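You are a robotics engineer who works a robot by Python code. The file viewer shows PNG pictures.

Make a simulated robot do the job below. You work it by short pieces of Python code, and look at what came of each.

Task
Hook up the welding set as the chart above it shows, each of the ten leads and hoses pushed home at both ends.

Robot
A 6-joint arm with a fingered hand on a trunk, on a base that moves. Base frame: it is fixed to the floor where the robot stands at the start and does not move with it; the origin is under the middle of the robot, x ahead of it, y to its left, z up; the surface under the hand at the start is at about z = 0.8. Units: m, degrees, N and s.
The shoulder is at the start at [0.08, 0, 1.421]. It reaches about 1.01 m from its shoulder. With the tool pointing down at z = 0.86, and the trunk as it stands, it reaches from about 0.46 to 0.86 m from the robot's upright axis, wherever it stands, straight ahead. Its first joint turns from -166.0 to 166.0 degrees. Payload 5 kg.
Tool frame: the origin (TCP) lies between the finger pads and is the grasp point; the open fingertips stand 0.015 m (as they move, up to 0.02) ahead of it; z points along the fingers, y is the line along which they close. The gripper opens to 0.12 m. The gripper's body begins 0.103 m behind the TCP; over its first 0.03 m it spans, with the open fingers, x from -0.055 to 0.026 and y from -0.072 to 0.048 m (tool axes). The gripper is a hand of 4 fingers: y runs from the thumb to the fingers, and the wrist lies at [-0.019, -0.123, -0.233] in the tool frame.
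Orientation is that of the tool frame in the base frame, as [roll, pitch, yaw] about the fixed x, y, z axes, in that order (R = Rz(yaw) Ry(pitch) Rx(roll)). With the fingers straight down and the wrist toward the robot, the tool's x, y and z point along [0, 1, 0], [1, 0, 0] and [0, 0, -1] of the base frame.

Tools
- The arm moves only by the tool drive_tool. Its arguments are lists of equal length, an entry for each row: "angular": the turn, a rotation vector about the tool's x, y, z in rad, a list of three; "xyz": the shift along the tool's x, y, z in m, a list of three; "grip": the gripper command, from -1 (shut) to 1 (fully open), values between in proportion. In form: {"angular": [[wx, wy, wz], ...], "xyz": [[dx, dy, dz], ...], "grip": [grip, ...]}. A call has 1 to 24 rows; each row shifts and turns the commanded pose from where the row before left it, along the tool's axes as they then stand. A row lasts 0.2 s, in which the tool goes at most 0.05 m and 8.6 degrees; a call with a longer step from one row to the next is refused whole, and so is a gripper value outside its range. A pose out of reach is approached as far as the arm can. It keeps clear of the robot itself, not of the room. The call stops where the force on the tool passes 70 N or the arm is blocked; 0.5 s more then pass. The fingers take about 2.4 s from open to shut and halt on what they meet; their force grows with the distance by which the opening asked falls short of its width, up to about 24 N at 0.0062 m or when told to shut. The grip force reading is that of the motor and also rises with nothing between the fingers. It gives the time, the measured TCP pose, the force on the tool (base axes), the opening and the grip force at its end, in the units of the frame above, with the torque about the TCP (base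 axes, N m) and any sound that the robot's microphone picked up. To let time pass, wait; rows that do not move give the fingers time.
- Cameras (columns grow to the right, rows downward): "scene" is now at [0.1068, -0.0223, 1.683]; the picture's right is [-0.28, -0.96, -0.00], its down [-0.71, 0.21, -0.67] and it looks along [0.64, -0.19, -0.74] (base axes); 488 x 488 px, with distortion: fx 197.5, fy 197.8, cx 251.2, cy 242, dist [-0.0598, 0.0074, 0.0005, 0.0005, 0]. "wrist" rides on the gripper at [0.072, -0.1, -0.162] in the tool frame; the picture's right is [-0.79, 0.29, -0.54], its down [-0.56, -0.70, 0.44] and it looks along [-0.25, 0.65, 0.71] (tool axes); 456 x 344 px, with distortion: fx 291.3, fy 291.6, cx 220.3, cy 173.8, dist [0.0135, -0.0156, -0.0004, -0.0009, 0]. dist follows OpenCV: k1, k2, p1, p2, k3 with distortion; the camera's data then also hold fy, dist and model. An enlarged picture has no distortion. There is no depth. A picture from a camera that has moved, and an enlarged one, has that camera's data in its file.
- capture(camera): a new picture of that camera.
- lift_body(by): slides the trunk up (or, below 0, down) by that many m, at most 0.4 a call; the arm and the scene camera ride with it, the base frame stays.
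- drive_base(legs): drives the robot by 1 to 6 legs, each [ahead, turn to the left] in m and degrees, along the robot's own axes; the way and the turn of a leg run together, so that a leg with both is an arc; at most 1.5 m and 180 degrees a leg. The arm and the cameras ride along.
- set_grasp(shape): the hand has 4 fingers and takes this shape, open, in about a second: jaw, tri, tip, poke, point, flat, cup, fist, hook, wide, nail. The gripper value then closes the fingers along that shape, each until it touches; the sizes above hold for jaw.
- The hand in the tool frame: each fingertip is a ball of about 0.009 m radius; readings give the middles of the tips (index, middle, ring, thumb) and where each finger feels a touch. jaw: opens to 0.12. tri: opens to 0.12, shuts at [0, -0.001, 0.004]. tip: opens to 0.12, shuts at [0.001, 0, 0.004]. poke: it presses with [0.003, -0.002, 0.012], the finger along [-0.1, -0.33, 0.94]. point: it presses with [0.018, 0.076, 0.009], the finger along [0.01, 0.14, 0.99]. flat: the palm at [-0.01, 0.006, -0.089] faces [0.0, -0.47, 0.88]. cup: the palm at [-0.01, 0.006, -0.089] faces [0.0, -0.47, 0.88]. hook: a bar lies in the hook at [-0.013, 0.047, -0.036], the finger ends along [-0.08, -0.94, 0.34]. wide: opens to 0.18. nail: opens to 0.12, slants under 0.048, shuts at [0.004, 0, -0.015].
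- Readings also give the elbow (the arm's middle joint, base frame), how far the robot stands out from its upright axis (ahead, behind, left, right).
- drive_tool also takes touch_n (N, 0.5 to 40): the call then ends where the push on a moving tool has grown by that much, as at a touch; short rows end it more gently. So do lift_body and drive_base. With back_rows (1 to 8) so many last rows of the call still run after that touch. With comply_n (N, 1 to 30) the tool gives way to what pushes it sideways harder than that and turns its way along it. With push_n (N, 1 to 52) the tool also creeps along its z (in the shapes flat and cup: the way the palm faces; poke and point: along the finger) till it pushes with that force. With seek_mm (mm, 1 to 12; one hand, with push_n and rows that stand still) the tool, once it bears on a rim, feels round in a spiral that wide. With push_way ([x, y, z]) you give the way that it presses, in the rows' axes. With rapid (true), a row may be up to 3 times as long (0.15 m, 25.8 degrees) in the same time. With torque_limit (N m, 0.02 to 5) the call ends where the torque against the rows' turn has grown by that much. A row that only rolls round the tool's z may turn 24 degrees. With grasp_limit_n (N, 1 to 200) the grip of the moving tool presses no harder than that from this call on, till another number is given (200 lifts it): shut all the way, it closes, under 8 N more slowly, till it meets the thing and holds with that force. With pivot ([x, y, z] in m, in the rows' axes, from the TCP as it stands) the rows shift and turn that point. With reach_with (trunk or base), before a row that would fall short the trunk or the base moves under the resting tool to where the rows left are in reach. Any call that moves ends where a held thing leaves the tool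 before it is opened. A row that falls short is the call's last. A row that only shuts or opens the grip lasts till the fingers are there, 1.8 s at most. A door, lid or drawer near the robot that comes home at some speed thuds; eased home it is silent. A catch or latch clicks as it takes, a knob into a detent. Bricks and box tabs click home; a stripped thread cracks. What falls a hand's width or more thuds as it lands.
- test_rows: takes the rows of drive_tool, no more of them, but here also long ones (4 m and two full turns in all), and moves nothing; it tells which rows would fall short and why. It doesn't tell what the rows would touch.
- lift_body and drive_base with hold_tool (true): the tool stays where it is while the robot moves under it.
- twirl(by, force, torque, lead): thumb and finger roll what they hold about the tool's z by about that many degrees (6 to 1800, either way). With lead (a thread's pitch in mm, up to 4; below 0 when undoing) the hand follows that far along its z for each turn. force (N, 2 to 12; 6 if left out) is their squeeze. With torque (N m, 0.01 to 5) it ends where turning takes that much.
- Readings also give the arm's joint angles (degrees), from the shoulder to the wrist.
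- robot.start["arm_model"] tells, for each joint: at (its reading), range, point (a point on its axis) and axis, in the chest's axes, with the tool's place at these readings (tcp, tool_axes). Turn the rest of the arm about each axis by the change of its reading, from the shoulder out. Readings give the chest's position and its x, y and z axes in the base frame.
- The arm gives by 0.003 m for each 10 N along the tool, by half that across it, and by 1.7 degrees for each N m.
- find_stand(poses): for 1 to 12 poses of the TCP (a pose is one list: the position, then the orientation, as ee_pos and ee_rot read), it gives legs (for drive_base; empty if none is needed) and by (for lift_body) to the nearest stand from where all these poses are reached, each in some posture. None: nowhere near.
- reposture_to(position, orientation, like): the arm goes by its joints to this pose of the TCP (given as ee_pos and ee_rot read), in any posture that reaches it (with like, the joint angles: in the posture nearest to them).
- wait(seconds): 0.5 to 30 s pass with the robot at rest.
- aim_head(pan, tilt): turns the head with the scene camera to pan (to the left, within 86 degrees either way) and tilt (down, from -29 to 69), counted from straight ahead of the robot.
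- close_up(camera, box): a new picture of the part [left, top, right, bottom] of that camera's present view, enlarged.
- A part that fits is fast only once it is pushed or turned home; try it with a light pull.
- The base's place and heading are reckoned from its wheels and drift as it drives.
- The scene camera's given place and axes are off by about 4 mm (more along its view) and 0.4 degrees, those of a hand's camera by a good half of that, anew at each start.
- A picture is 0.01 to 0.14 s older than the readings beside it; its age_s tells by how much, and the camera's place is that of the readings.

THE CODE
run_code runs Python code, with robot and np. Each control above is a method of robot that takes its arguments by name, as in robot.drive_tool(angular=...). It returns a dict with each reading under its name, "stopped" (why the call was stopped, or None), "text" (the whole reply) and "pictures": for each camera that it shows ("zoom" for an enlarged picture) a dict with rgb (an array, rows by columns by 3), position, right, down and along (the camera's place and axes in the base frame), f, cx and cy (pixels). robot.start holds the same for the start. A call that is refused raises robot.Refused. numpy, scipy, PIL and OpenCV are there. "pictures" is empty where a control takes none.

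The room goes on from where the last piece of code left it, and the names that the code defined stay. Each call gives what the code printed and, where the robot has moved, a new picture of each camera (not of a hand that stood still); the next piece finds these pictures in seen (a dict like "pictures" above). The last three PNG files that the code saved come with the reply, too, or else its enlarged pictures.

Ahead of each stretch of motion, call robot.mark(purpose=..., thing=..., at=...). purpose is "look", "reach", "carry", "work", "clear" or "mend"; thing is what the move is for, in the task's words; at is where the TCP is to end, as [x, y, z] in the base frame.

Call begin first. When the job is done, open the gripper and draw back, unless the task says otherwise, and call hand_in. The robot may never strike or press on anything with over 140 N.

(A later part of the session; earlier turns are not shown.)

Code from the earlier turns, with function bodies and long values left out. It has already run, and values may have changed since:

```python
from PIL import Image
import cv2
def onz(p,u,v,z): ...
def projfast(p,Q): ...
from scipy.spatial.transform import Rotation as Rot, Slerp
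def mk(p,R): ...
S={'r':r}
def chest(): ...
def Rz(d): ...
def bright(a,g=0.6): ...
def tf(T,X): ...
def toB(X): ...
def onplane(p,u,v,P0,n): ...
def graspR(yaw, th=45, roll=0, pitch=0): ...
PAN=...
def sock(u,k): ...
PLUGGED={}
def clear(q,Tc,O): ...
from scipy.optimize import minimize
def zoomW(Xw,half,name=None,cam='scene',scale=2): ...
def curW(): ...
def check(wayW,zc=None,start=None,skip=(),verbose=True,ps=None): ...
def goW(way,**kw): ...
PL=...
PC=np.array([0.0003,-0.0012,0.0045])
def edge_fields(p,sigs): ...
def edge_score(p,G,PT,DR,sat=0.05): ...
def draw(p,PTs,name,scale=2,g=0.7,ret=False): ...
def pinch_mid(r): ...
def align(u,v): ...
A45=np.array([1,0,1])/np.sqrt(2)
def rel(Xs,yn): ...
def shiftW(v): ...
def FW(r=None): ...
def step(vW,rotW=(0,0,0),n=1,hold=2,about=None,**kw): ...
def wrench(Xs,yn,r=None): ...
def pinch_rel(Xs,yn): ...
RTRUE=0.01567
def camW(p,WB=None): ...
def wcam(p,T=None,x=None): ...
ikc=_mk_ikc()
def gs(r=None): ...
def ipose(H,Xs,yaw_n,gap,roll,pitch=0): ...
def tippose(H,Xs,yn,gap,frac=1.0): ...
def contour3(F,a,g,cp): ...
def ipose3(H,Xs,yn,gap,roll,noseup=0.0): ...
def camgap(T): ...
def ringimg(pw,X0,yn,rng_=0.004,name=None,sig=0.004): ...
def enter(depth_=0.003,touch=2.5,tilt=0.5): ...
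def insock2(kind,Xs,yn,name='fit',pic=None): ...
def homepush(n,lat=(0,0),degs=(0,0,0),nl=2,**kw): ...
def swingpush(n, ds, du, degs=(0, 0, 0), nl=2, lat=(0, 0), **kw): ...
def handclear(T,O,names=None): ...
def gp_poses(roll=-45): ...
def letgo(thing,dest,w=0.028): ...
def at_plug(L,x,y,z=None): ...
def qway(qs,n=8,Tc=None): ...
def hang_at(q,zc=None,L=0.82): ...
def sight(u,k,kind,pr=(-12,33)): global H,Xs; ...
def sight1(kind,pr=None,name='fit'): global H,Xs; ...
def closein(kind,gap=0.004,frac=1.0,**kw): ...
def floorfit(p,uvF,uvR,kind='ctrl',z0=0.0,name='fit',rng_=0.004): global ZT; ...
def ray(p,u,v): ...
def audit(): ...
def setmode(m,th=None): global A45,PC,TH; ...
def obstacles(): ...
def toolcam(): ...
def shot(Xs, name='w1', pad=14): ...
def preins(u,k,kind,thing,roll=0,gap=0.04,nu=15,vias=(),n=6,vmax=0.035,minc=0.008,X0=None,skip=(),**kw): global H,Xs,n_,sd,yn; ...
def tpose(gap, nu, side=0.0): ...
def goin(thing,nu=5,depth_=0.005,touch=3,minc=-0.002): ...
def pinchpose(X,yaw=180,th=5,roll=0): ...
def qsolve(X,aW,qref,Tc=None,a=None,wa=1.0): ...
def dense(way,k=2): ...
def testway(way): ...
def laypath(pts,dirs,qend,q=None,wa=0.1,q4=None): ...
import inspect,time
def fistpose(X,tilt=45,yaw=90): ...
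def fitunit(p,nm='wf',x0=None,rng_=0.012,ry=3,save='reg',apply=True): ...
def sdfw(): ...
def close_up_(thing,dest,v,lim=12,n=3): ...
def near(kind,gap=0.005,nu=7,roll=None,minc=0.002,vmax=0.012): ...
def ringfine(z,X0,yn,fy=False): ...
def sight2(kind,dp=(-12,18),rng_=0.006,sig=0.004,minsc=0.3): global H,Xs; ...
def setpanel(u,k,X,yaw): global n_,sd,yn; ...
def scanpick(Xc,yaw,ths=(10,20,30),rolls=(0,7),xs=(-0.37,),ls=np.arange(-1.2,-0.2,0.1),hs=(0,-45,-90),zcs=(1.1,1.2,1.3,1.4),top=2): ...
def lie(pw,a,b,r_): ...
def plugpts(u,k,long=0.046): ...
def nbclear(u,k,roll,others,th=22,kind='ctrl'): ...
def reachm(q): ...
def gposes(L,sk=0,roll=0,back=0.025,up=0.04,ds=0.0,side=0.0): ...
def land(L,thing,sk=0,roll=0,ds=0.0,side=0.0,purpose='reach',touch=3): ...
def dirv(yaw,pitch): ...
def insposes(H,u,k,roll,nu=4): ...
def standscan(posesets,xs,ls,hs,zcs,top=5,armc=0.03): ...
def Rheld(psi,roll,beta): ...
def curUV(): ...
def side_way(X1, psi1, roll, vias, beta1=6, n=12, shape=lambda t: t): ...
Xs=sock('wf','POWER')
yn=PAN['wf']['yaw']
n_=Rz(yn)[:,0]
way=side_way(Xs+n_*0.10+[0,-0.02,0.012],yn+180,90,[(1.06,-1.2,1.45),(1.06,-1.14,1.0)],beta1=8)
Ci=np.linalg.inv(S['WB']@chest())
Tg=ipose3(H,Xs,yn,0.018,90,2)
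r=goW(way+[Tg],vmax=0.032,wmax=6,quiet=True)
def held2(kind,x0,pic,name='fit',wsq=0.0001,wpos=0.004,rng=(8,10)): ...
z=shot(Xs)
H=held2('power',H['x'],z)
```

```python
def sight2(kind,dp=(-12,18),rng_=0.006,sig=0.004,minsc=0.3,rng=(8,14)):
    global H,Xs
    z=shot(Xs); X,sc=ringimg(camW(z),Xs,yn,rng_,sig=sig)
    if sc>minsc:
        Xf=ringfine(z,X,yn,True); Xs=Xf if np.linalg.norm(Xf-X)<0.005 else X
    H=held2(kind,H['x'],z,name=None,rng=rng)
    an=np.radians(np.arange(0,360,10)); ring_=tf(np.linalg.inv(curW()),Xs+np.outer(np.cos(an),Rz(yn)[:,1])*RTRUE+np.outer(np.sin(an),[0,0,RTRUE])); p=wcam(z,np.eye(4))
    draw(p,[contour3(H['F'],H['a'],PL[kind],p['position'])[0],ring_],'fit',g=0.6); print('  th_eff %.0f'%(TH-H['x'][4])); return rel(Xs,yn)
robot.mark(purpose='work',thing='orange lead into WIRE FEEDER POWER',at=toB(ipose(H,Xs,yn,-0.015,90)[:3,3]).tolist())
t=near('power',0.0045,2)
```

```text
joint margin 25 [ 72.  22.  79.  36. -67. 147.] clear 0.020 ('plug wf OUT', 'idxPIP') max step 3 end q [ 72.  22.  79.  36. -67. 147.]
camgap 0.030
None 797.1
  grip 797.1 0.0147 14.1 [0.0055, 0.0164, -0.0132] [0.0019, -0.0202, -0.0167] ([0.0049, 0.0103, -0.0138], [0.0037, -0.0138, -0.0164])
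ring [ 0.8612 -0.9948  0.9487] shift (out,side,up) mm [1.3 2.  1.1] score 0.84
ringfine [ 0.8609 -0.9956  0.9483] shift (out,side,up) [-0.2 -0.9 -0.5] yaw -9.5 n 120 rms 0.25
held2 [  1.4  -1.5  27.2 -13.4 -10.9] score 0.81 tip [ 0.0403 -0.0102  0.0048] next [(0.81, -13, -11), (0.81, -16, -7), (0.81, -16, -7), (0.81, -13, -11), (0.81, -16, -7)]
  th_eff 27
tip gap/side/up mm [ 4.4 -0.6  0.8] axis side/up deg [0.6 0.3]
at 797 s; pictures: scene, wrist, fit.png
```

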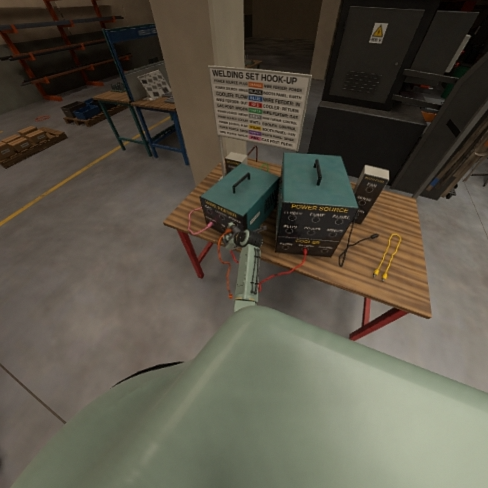

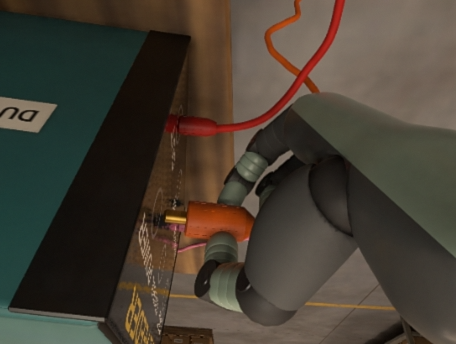

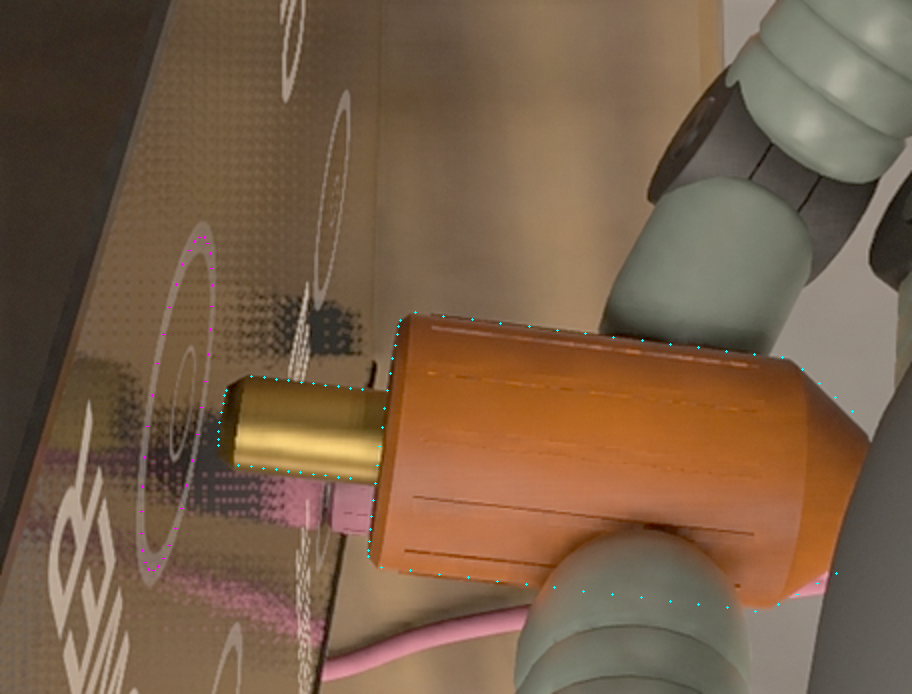

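```python
def scenecal(Xs,yn,name='s1'):
    z=zoomW(Xs+Rz(yn)[:,0]*0.01,41,name,scale=0); pw=camW(z); X,sc=ringimg(pw,Xs,yn,0.007,sig=0.001)
    v=Xs-pw['position']; v/=np.linalg.norm(v); dX=Xs-X; dX-=v*(dX@v); pw['position']=pw['position']+dX; return pw,sc
def held3(kind,x0,zw,ps_,name='fit',wsq=0.0001,wpos=0.004,rng=(6,8),ws=0.6):
    p=wcam(zw,np.eye(4)); mid=pinch_mid(S['r']); g=PL[kind]; Tw=curW()
    ft=np.array(S['r']['fingertips']); ln=ft[0]-ft[3]; ln/=np.linalg.norm(ln)
    c,s=np.cos(np.radians(TH)),np.sin(np.radians(TH)); A0=np.array([c,0,s]); Y=np.array([0,1.,0]); U=np.array([s,0,-c])
    def pose(x):
        ph=np.radians(x[4]); a=A0*np.cos(ph)+U*np.sin(ph); u_=U*np.cos(ph)-A0*np.sin(ph); a=a+Y*np.tan(np.radians(x[3])); a/=np.linalg.norm(a)
        return mid+(Y*x[0]+u_*x[1]+a*x[2])/1000,a
    k=p['f']/np.linalg.norm(p['position']-mid); GS=edge_fields(p,[max(1,k*0.0008),max(0.8,k*0.00025)]); G2=edge_fields(ps_,[1.4,0.8])
    def c2(x):
        F,a=pose(x); F,a=tf(Tw,F),Tw[:3,:3]@a; PT,DR,W_=contour3(F,a,g,ps_['position']); ok=(PT-F)@a>-0.006; return PT[ok],DR[ok],W_[ok]
    def cost(x,lv):
        F,a=pose(x); PT,DR,W_=contour3(F,a,g,p['position']); sq=np.degrees(a@ln)-2.5; P2,D2,W2=c2(x)
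        return -(edge_score(p,GS[lv],PT,DR,0.04)*W_).sum()/W_.sum()-ws*(edge_score(ps_,G2[lv],P2,D2,0.08)*W2).sum()/W2.sum()+wpos*(x[0]**2+x[1]**2)+wsq*sq**2
    rs=np.random.default_rng(1); out=[]
    X0=np.c_[rs.normal(x0[:2],0.8,(700,2)),rs.normal(x0[2],0.7,700),x0[3]+rs.uniform(-1,1,700)*rng[0],x0[4]+rs.uniform(-1,1,700)*rng[1]]; X0[0]=x0
    for x in X0[np.argsort([cost(x,0) for x in X0])[:5]]:
        for lv,st_ in ((0,1),(1,0.4),(1,0.3)):
            r=minimize(cost,x,args=(lv,),method='Nelder-Mead',options=dict(initial_simplex=np.vstack([x,x+np.diag([.7,.7,1,2,4])*st_]),xatol=.04,fatol=3e-4,maxfev=300)); x=r.x
        out.append((r.fun,x))
    out.sort(key=lambda t:t[0]); f,x=out[0]; F,a=pose(x); print('held3',x.round(1),'score %.2f'%-f,'tip',F+a*g['pin'],'next',[(float(round(-o[0],2)),round(o[1][3]),round(o[1][4])) for o in out[1:6]])
    if name:
        an=np.radians(np.arange(0,360,10)); rg=Xs+np.outer(np.cos(an),Rz(yn)[:,1])*RTRUE+np.outer(np.sin(an),[0,0,RTRUE])
        im=draw(ps_,[c2(x)[0],rg],None,scale=4,g=0.6,ret=True); h=im.shape[0]//2; Image.fromarray(im[h-380:h+380,h-380:h+380]).save(name+'2.png'); draw(p,[contour3(F,a,g,p['position'])[0]],name,g=0.6)
    return dict(F=F,a=a,x=x,tip=F+a*g['pin'],kind=kind,mid=mid)
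ps_,sc=scenecal(Xs,yn); z=shot(Xs); H3=held3('power',H['x'],z,ps_); Hk=H; H=H3; rel(Xs,yn)
```

```text
ring [ 0.8595 -0.9959  0.9495] shift (out,side,up) mm [-1.4 -0.5  1.3] score 0.67
held3 [  0.9  -1.   27.2 -13.8 -11.2] score 0.87 tip [ 0.0402 -0.0109  0.0045] next [(0.87, -14, -11), (0.87, -14, -11), (0.87, -14, -11), (0.87, -14, -11)]
tip gap/side/up mm [ 4.6 -0.3  1.6] axis side/up deg [0.2 0.7]
at 800 s; pictures: fit2.png, fit.png
```

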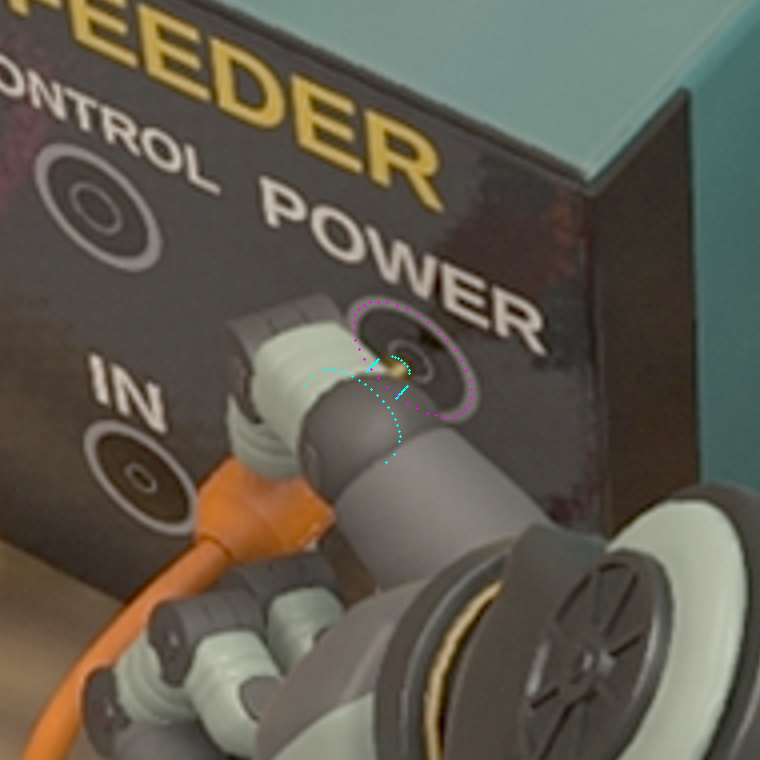

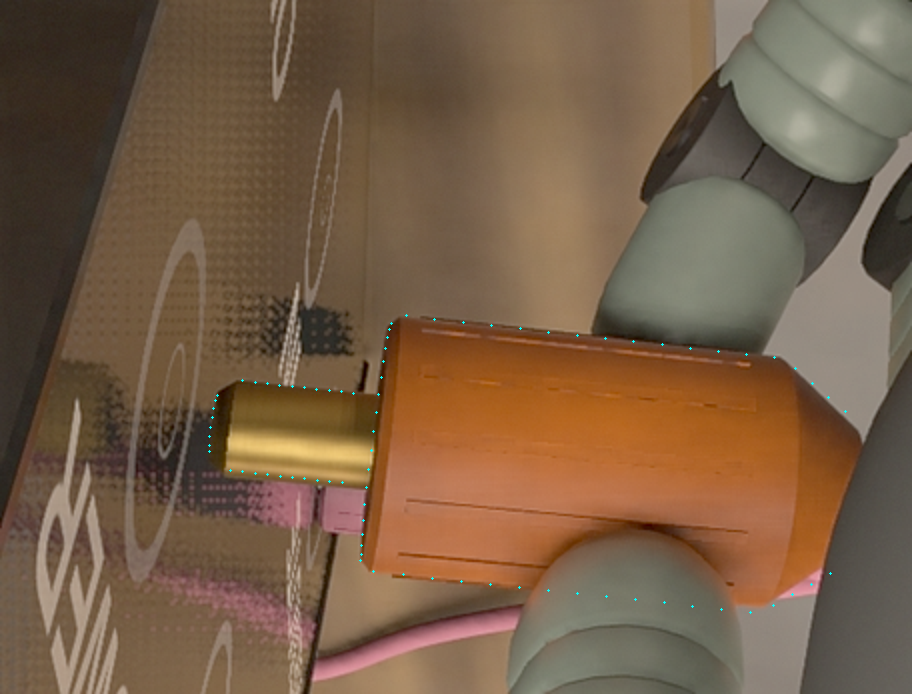

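```python
r=enter(0.007,4); rel(Xs,yn); gs(); x,Xr=insock2('power',Xs,yn)
```

```text
enter: stopped in row 5: the force on the tool changed by as much a 804.1
  F(out,side,up) [ 0.5  1.  -1.8] M [0.008 0.233 0.025] pinch [40.5  0.4  0.3] camgap 0.025 heard None
tip gap/side/up mm [-1.5  0.6  0.1] axis side/up deg [0.1 0.9]
  grip 804.1 0.0147 14.0 [0.0055, 0.0164, -0.0132] [0.0003, -0.0202, -0.017] ([0.004, 0.0111, -0.0134], [0.0037, -0.0146, -0.0148])
ring [ 0.8605 -0.9945  0.9487] shift (out,side,up) mm [-0.6  1.1  0.5] score 0.70
in socket: gap 16.0 mm, tail side -2.4 up -3.4 deg score 0.72 pinch [40.9 -1.5 -1. ]
at 804 s; pictures: scene, wrist, fit.png
```

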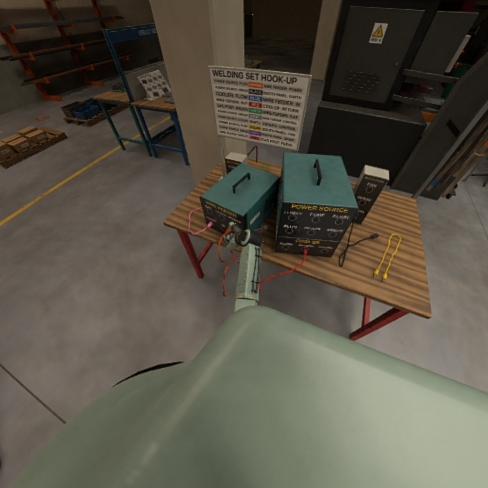

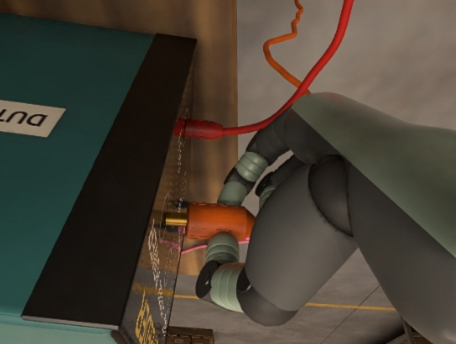

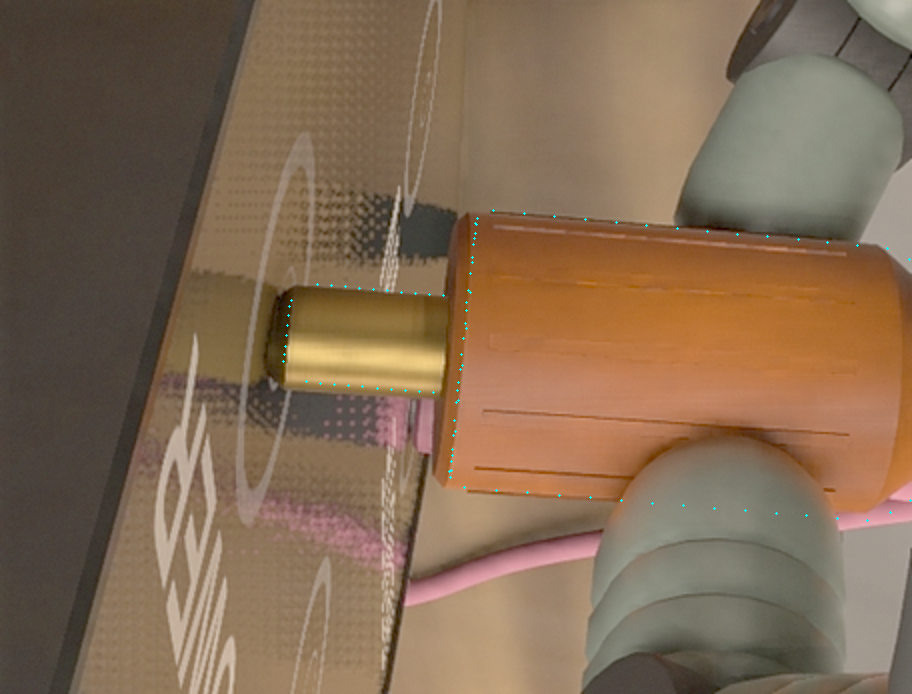

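```python
z=zoomW(Xs+n_*0.004,38,'w2',cam='wrist',scale=0); Image.fromarray(bright(z['rgb'],0.6)).resize((456*2,344*2),Image.BICUBIC).save('w2.png')
X,sc=ringimg(camW(z),Xs,yn,0.003,sig=0.002); Xf=ringfine(z,X,yn,True)
z=shot(Xs); H=held2('power',H['x'],z,name='fit'); rel(Xs,yn)
zs=zoomW(Xs+n_*0.01,41,'s1',scale=0); im=np.array(Image.fromarray(bright(zs['rgb'],0.6)).resize((488*5,488*5),Image.BICUBIC)); Image.fromarray(im[1220-400:1220+400,1220-400:1220+400]).save('s1.png')
```

```text
ring [ 0.8607 -0.9944  0.949 ] shift (out,side,up) mm [-0.5  1.2  0.7] score 0.76
ringfine [ 0.8601 -0.9962  0.948 ] shift (out,side,up) [-0.2 -1.9 -1. ] yaw -9.4 n 106 rms 0.53
held2 [  1.1   0.1  27.  -18.5  -6.8] score 0.77 tip [ 0.0406 -0.0139  0.0013] next [(0.75, -15, -12), (0.75, -12, -14), (0.74, -17, -9), (0.74, -17, -9), (0.74, -17, -9)]
tip gap/side/up mm [-1.   2.8  2.2] axis side/up deg [4.5 5.4]
at 810 s; pictures: w2.png, fit.png, s1.png
```

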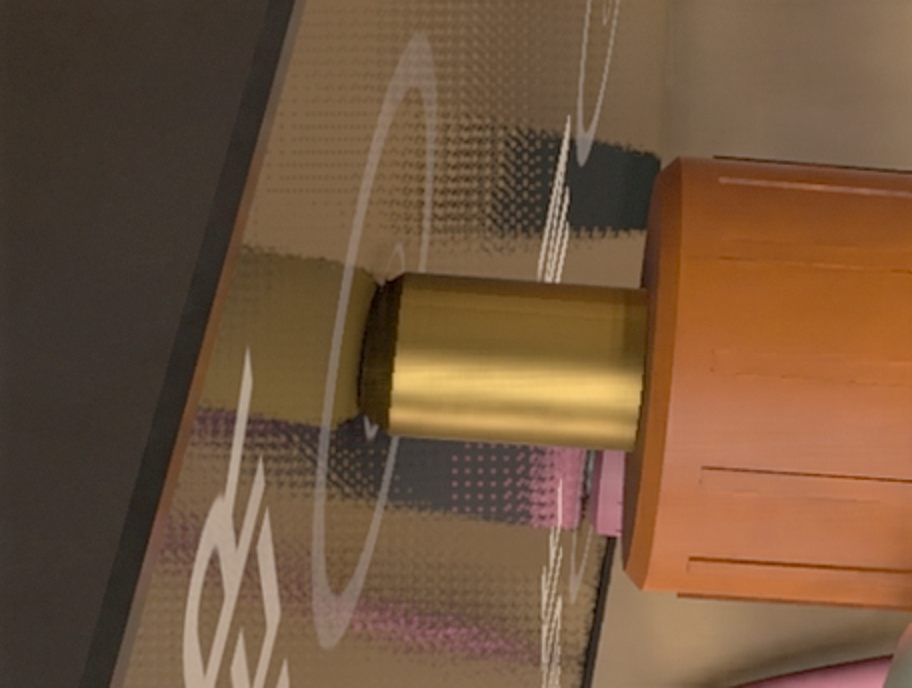

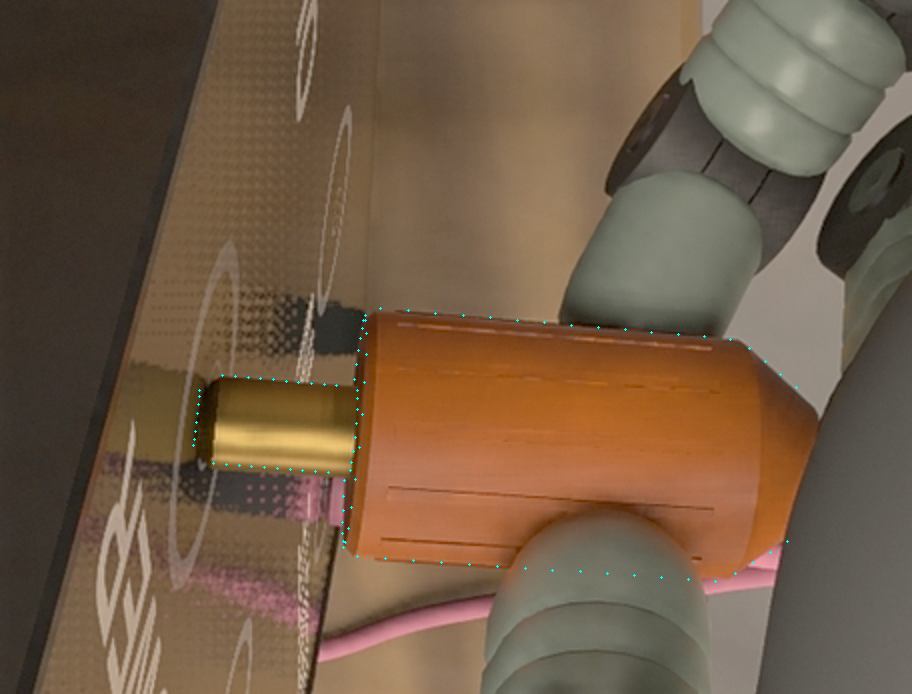

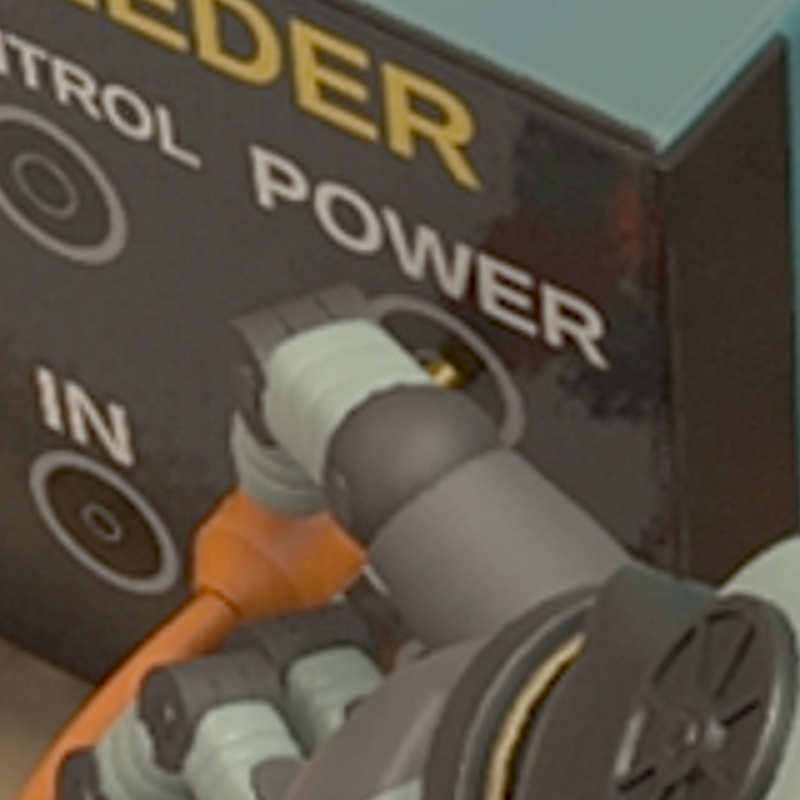

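```python
pw=camW(zs); X,sc=ringimg(pw,Xs,yn,0.007,sig=0.001)
def onface(pw,u,v,X0): return onplane(pw,u,v,X0,n_)
u,v_=projfast(pw,X)[0]; print('ring centre in crop',(u+0.5)*5-820,(v_+0.5)*5-820)
for uv in ((452,366),(448,370)):
    Y=onface(pw,(uv[0]+820)/5-0.5,(uv[1]+820)/5-0.5,X); print((Rz(-yn)@(Y-X)*1000).round(1))
c=camW(z)['position']; print('line of sight (out,side,up)',(Rz(-yn)@(c-Xs)/np.linalg.norm(c-Xs)).round(2))
im=np.array(Image.fromarray(bright(zs['rgb'],0.6)).resize((488*14,488*14),Image.BICUBIC)); cu,cv=int((u+.5)*14),int((v_+.5)*14); a=im[cv-350:cv+350,cu-350:cu+350].copy(); cv2.drawMarker(a,(350,350),(255,0,255),cv2.MARKER_CROSS,20,1); Image.fromarray(a).save('s1.png')
```

```text
ring [ 0.8594 -0.9957  0.9495] shift (out,side,up) mm [-1.5 -0.3  1.2] score 0.45
ring centre in crop 442.0497628669036 375.1313494120659
[0.  2.3 3.7]
[0.  1.4 2.1]
line of sight (out,side,up) [0.12 0.86 0.5 ]
at 810 s; pictures: s1.png
```

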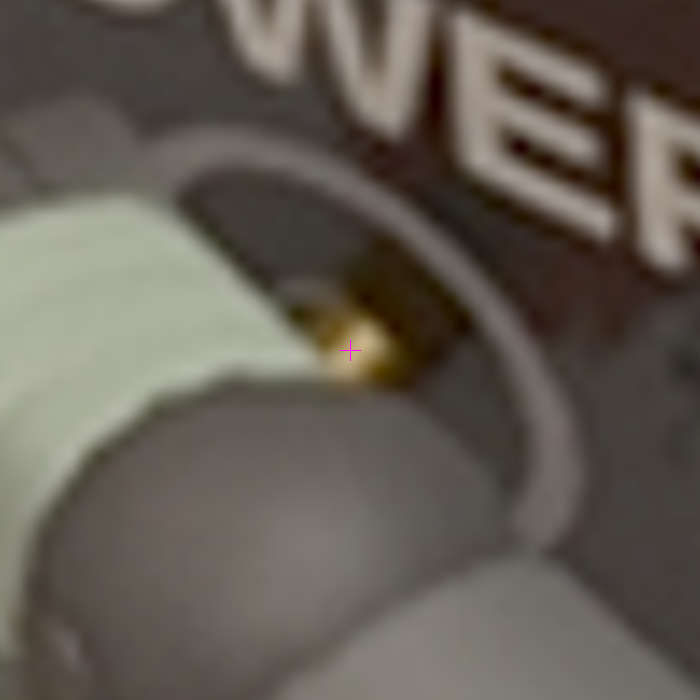

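```python
Ta=shiftW(n_*0.003); Tb=ipose3(H,Xs,yn,0.0025,90,0); Tb=tippose(H,Xs,yn,0.0025,0.7)
r=goW([Ta,Tb],vmax=0.004,wmax=3,quiet=True); rel(Xs,yn)
r=enter(0.007,4); rel(Xs,yn); gs(); z=zoomW(Xs+n_*0.012,55,'w2',cam='wrist',scale=0); Image.fromarray(bright(z['rgb'],0.6)).resize((456*2,344*2),Image.BICUBIC).save('w2.png')
```

```text
tip gap/side/up mm [ 1.4 -0.2  0.7] axis side/up deg [1.3 1.9]
enter: stopped in row 5: the force on the tool changed by as much a 815.3
  F(out,side,up) [ 2.2  0.2 -1.8] M [-0.004  0.171 -0.021] pinch [35.4  0.7 -0.3] camgap 0.004 heard None
tip gap/side/up mm [-6.7  0.8 -0.1] axis side/up deg [1.4 2. ]
  grip 815.3 0.0148 14.4 [0.0055, 0.0164, -0.0132] [0.001, -0.0195, -0.0163] ([0.0043, 0.0109, -0.0143], [0.0032, -0.0144, -0.0161])
at 816 s; pictures: scene, wrist, w2.png
```

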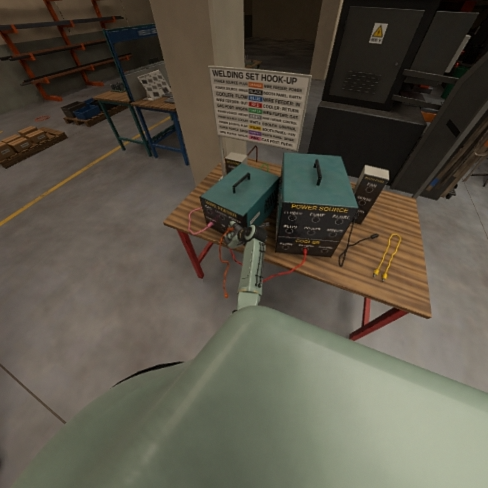

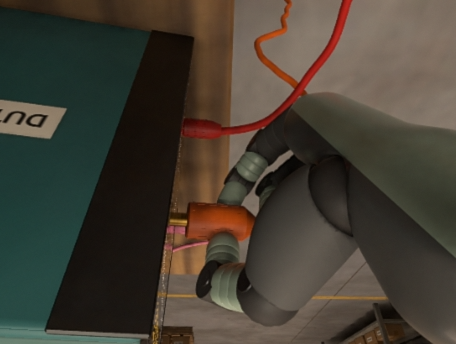

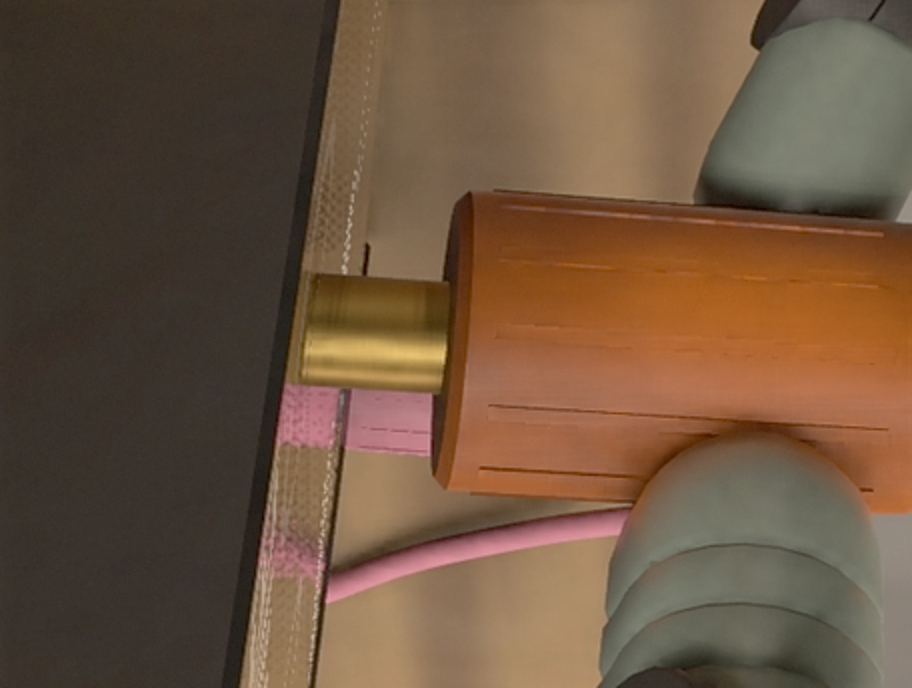

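```python
def wshot(half=55): 
    z=zoomW(Xs+n_*0.015,half,'w2',cam='wrist',scale=0); Image.fromarray(bright(z['rgb'],0.6)).resize((456*2,344*2),Image.BICUBIC).save('w2.png')
r=homepush(11,lat=(0.5,0.8),degs=(0,0,3,-3,-3,3),nl=2); gs(); wshot()
```

```text
None 818.2
  F(out,side,up) [ 7.3  0.3 -2.1] M [0.033 0.211 0.014] pinch [31.9  0.1  0.6] camgap 0.000 heard None
  grip 818.2 0.0148 14.0 [0.0062, 0.0174, -0.0127] [0.0, -0.0202, -0.0174] ([0.0044, 0.0111, -0.014], [0.0028, -0.013, -0.015])
at 818 s; pictures: scene, wrist, w2.png
```

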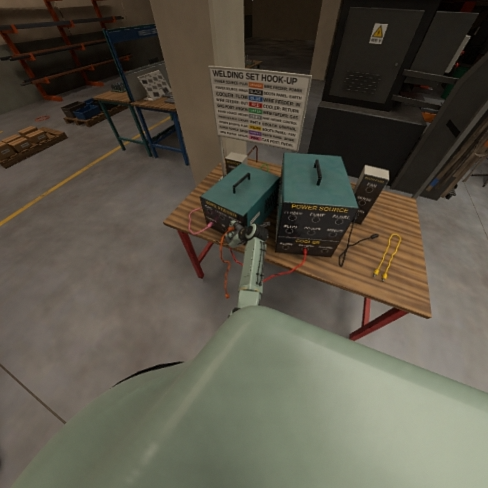

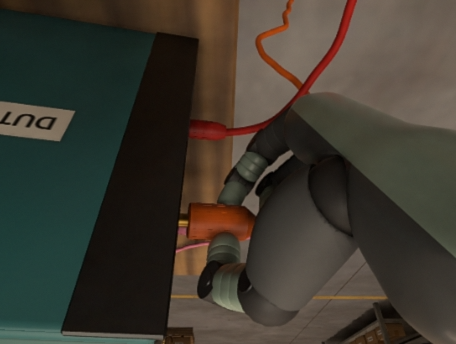

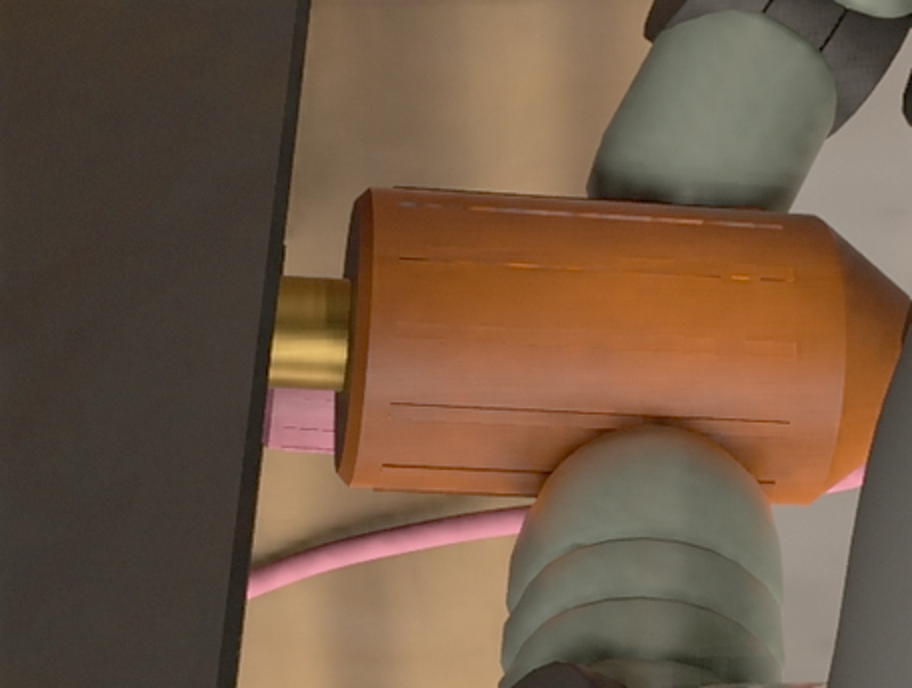

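```python
r=swingpush(23,0,0,(0,0,4,4,-4,-4,-4,4,0),grasp_limit_n=24); gs(); wshot()
```

```text
None 822.9
  F(out,side,up) [22.2  0.6 -0.1] M [0.055 0.037 0.022] pinch [29.6 -0.6 -0.4] camgap -0.006 heard None
  grip 822.9 0.0146 23.8 [0.0035, 0.016, -0.013] [-0.0023, -0.0192, -0.0188] ([0.0017, 0.0116, -0.0143], [0.0001, -0.0131, -0.0169])
at 823 s; pictures: scene, wrist, w2.png
```

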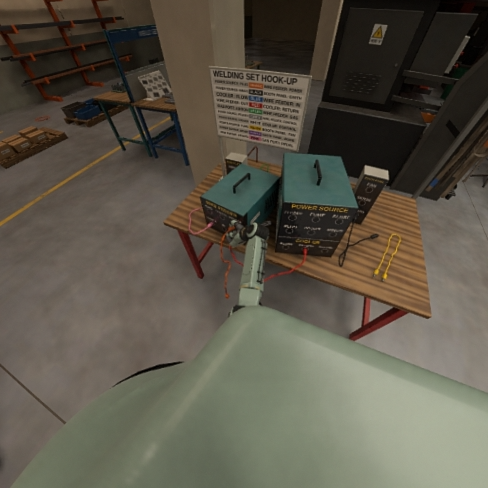

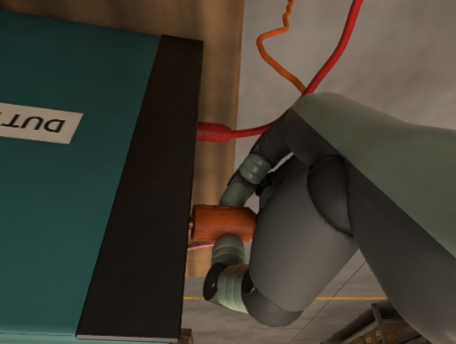

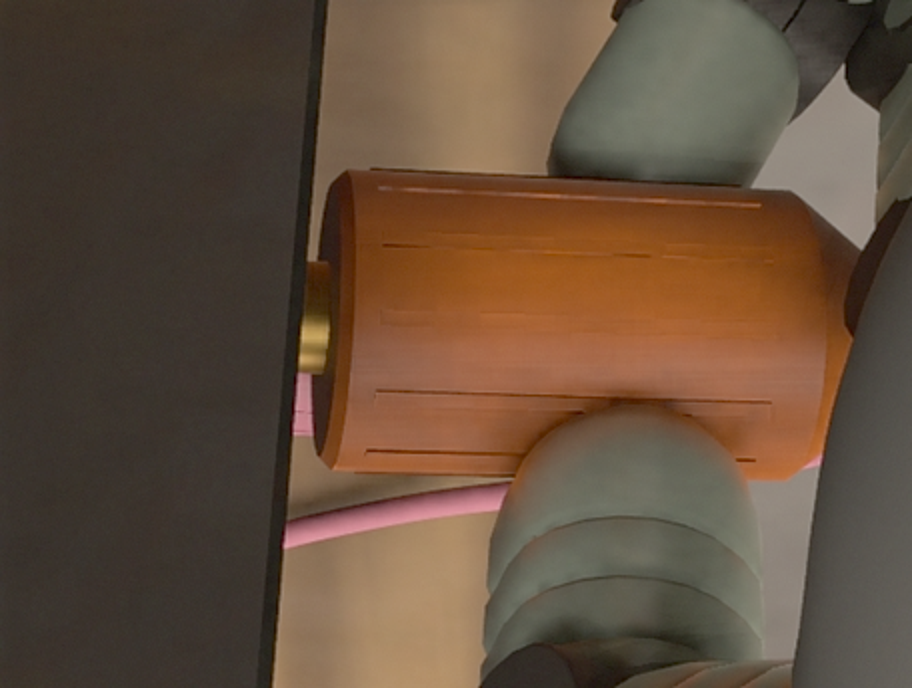

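```python
r=swingpush(26,2.5,1.5,(0,0,4,4,-4,-4,-4,4,0)); gs(); wshot()
```

```text
None 825.0
  F(out,side,up) [24.   2.7  2.5] M [ 0.03  -0.041  0.018] pinch [24.3  0.2  1.2] camgap -0.019 heard snap
  grip 825.0 0.0143 24.3 [0.0035, 0.016, -0.013] [-0.0023, -0.0192, -0.0188] ([0.0021, 0.0112, -0.0135], [-0.0009, -0.0125, -0.0157])
at 825 s; pictures: scene, wrist, w2.png
```

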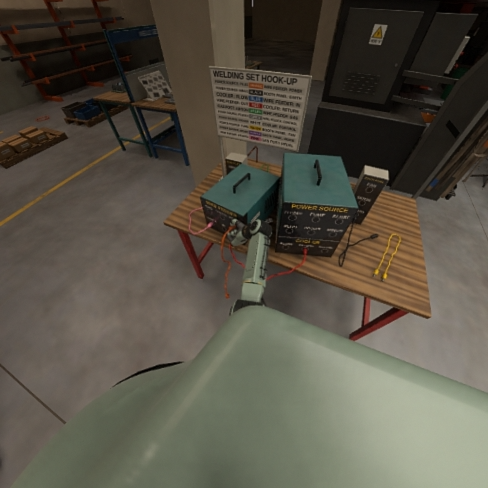

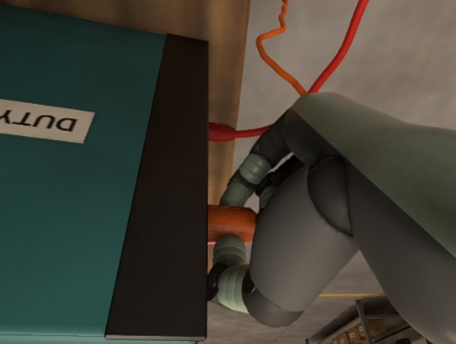

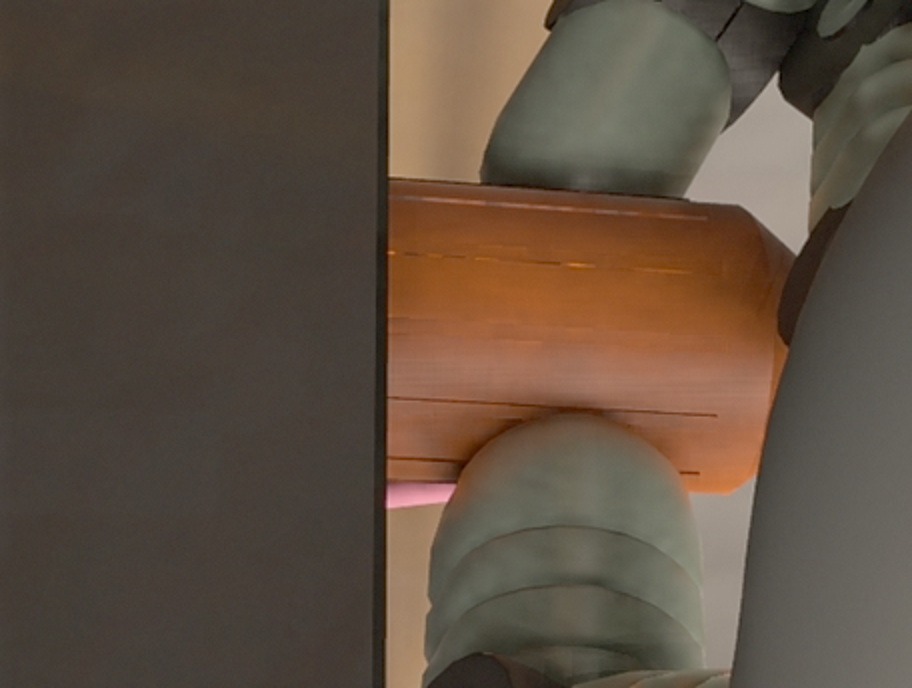

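```python
def pullcheck(d=0.0165):
    p0=pinch_rel(Xs,yn)[0]; r=step(n_*d,n=2,hold=2); F,M=wrench(Xs,yn); dp=pinch_rel(Xs,yn)[0]-p0; print('pull %.1f N, pinch moved %.1f mm'%(-F[0],dp),r.get('heard')); return -F[0],dp
f,dp=pullcheck(0.0175)
if f>2 and dp<6:
    PLUGGED['wf POWER']=(Xs.copy(),yn); zt=curW()[:3,2]; Ta=shiftW(-zt*0.04+n_*0.008); Tb=Ta.copy(); Tb[:3,3]+=-zt*0.03+n_*0.05+[0,0,0.02]
    letgo('orange lead',Tb[:3,3],w=0.036); r=goW([Ta,Tb],vmax=0.02,quiet=True); FW()
    z=zoomW(Xs+n_*0.02,41,'s1'); z=zoomW((1.0,-1.0,0.4),55,'s2')
```

```text
None 825.9 TCP W [ 0.881  -1.014   0.9476] {}
  F W [-3.7  1.4 -0.7] T W [0.013 0.18  0.05 ] tips [0.0035, 0.016, -0.013] [-0.0009, -0.02, -0.0166]
pull 3.9 N, pinch moved 0.4 mm None
  F W [-0.1  0.2  0.5] T W [ 0.032 -0.016 -0.01 ] tips [0.0028, 0.0285, -0.0147] [0.0026, -0.0289, -0.017]
at 830 s; pictures: scene, wrist, s1.png, s2.png
```

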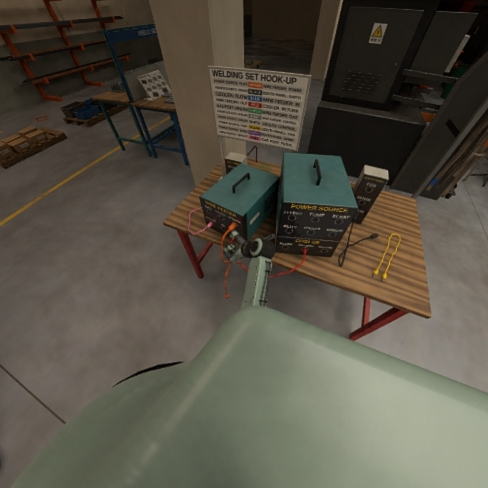

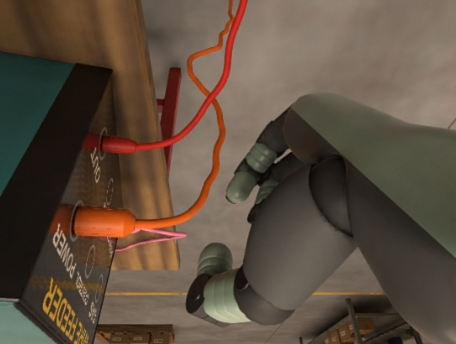

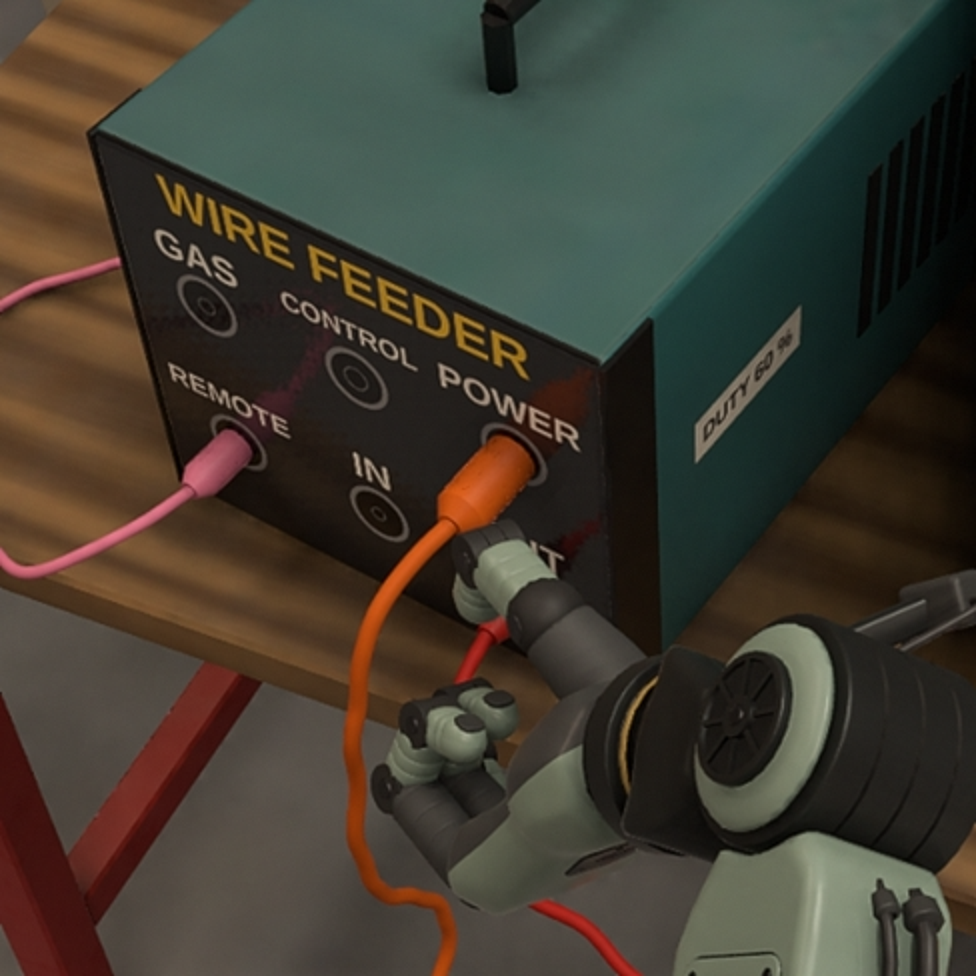

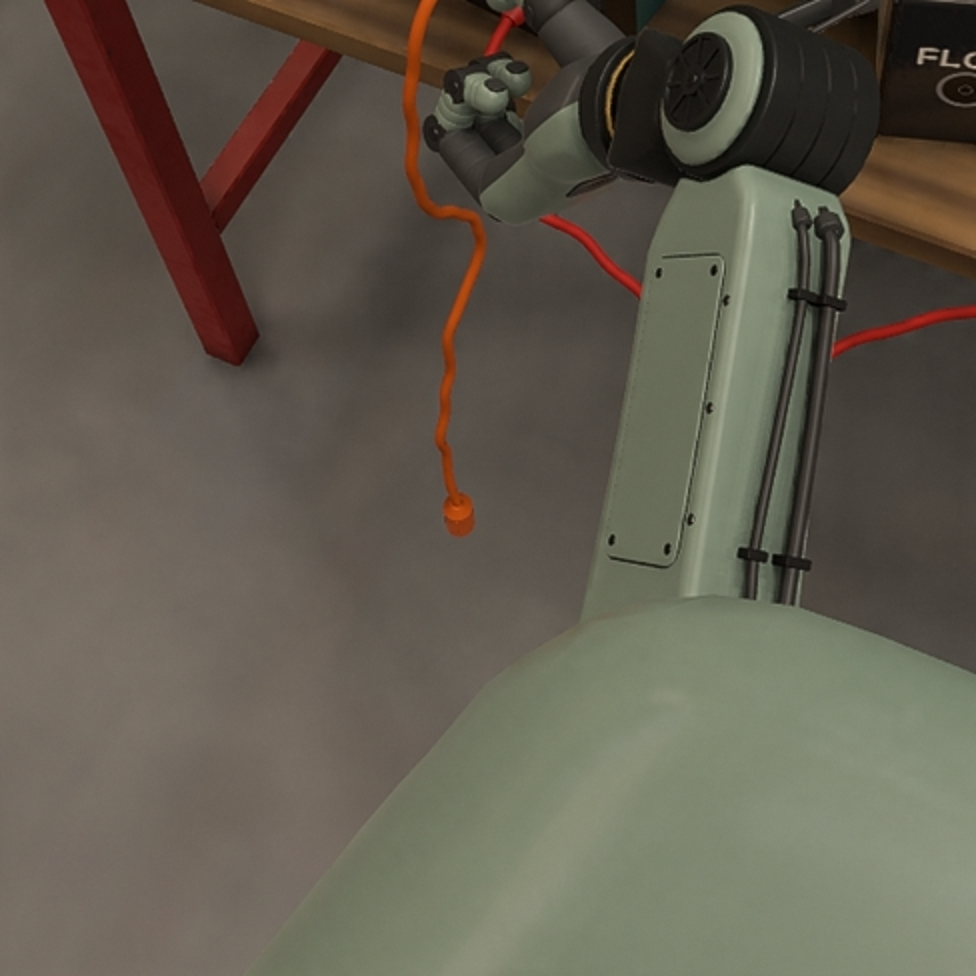

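```python
def blob(z,col='orange',box=None):
    a=z['rgb'].astype(float); r,g,b=a[...,0],a[...,1],a[...,2]
    m={'orange':(r>90)&(r>1.6*g)&(g>2*b),'blue':(b>1.5*r)&(b>60),'green':(g>1.5*r)&(g>1.3*b)}[col]
    m=cv2.morphologyEx(m.astype(np.uint8),cv2.MORPH_OPEN,np.ones((9,9),np.uint8)); n,lab,stt,c=cv2.connectedComponentsWithStats(m)
    return c[1+np.argmax(stt[1:,4])] if n>1 else None
for i in range(8):
    z=zoomW((0.98,-1.0,0.27),41,'s2',scale=0); c=blob(z); print(None if c is None else onz(camW(z),c[0],c[1],0.27).round(3),end=' '); time.sleep(0.15)
print()
def hangR(h,tilt=None):
    R=Rheld(h,0,-90) if False else graspR(h,TH,0,-90); return R
setmode('nail',22)
for h in (-100,-130,-160,170,140):
    R=graspR(h+180,TH,0,-90); print(h,'z',R[:,2].round(2),'a',(R@A45).round(2))
    for zc in (0.75,0.85,0.95):
        Tc=S['WB']@chest(); Tc[2,3]=zc; T=mk(np.array([0.97,-1.02,0.27])-R@PC,R); q=ikc(np.linalg.inv(Tc)@T)
        if q is not None: print('    ',zc,q.round(0),ikc(np.linalg.inv(Tc)@T,True).round(0)[3:],np.round(clear(q,Tc,obstacles())[0],3))
```

```text
[ 0.995 -1.045  0.27 ] [ 0.995 -1.045  0.27 ] [ 0.995 -1.045  0.27 ] [ 0.995 -1.045  0.27 ] [ 0.995 -1.045  0.27 ] [ 0.995 -1.045  0.27 ] [ 0.995 -1.045  0.27 ] [ 0.995 -1.045  0.27 ] 
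-100 z [-0.16 -0.91 -0.37] a [ 0.  0. -1.]
-130 z [-0.6  -0.71 -0.37] a [ 0.  0. -1.]
     0.75 [  77.   24.   70.   71.  -78. -159.] [-109.   78.   21.] 0.243
     0.85 [  77.   28.   45.   77.  -72. -179.] [-103.   72.    1.] 0.243
-160 z [-0.87 -0.32 -0.37] a [ 0.  0. -1.]
     0.75 [  68.   10.   90.   54.  -45. -133.] [-126.   45.   47.] 0.243
     0.85 [  68.   11.   71.   72.  -37. -156.] [-108.   37.   24.] 0.243
     0.95 [ 68.  20.  38. 103. -36. 164.] [-77.  36. -16.] 0.243
170 z [-0.91  0.16 -0.37] a [ 0. -0. -1.]
     0.75 [ 53.   8.  93. -16. -29. -59.] [164.  29. 121.] 0.243
     0.85 [ 53.   9.  74. -37. -13. -38.] [143.  13. 142.] 0.243
     0.95 [  53.   17.   44. -145.  -14.   72.] [  35.   14. -108.] 0.243
140 z [-0.71  0.6  -0.37] a [ 0. -0. -1.]
     0.75 [ 41.  18.  79. -63. -55.  -8.] [117.  55. 172.] 0.243
     0.85 [ 41.  20.  57. -77. -48.  15.] [ 103.   48. -165.] 0.243
at 830 s; pictures: 946_zoom.png, 948_zoom.png, 950_zoom.png
```

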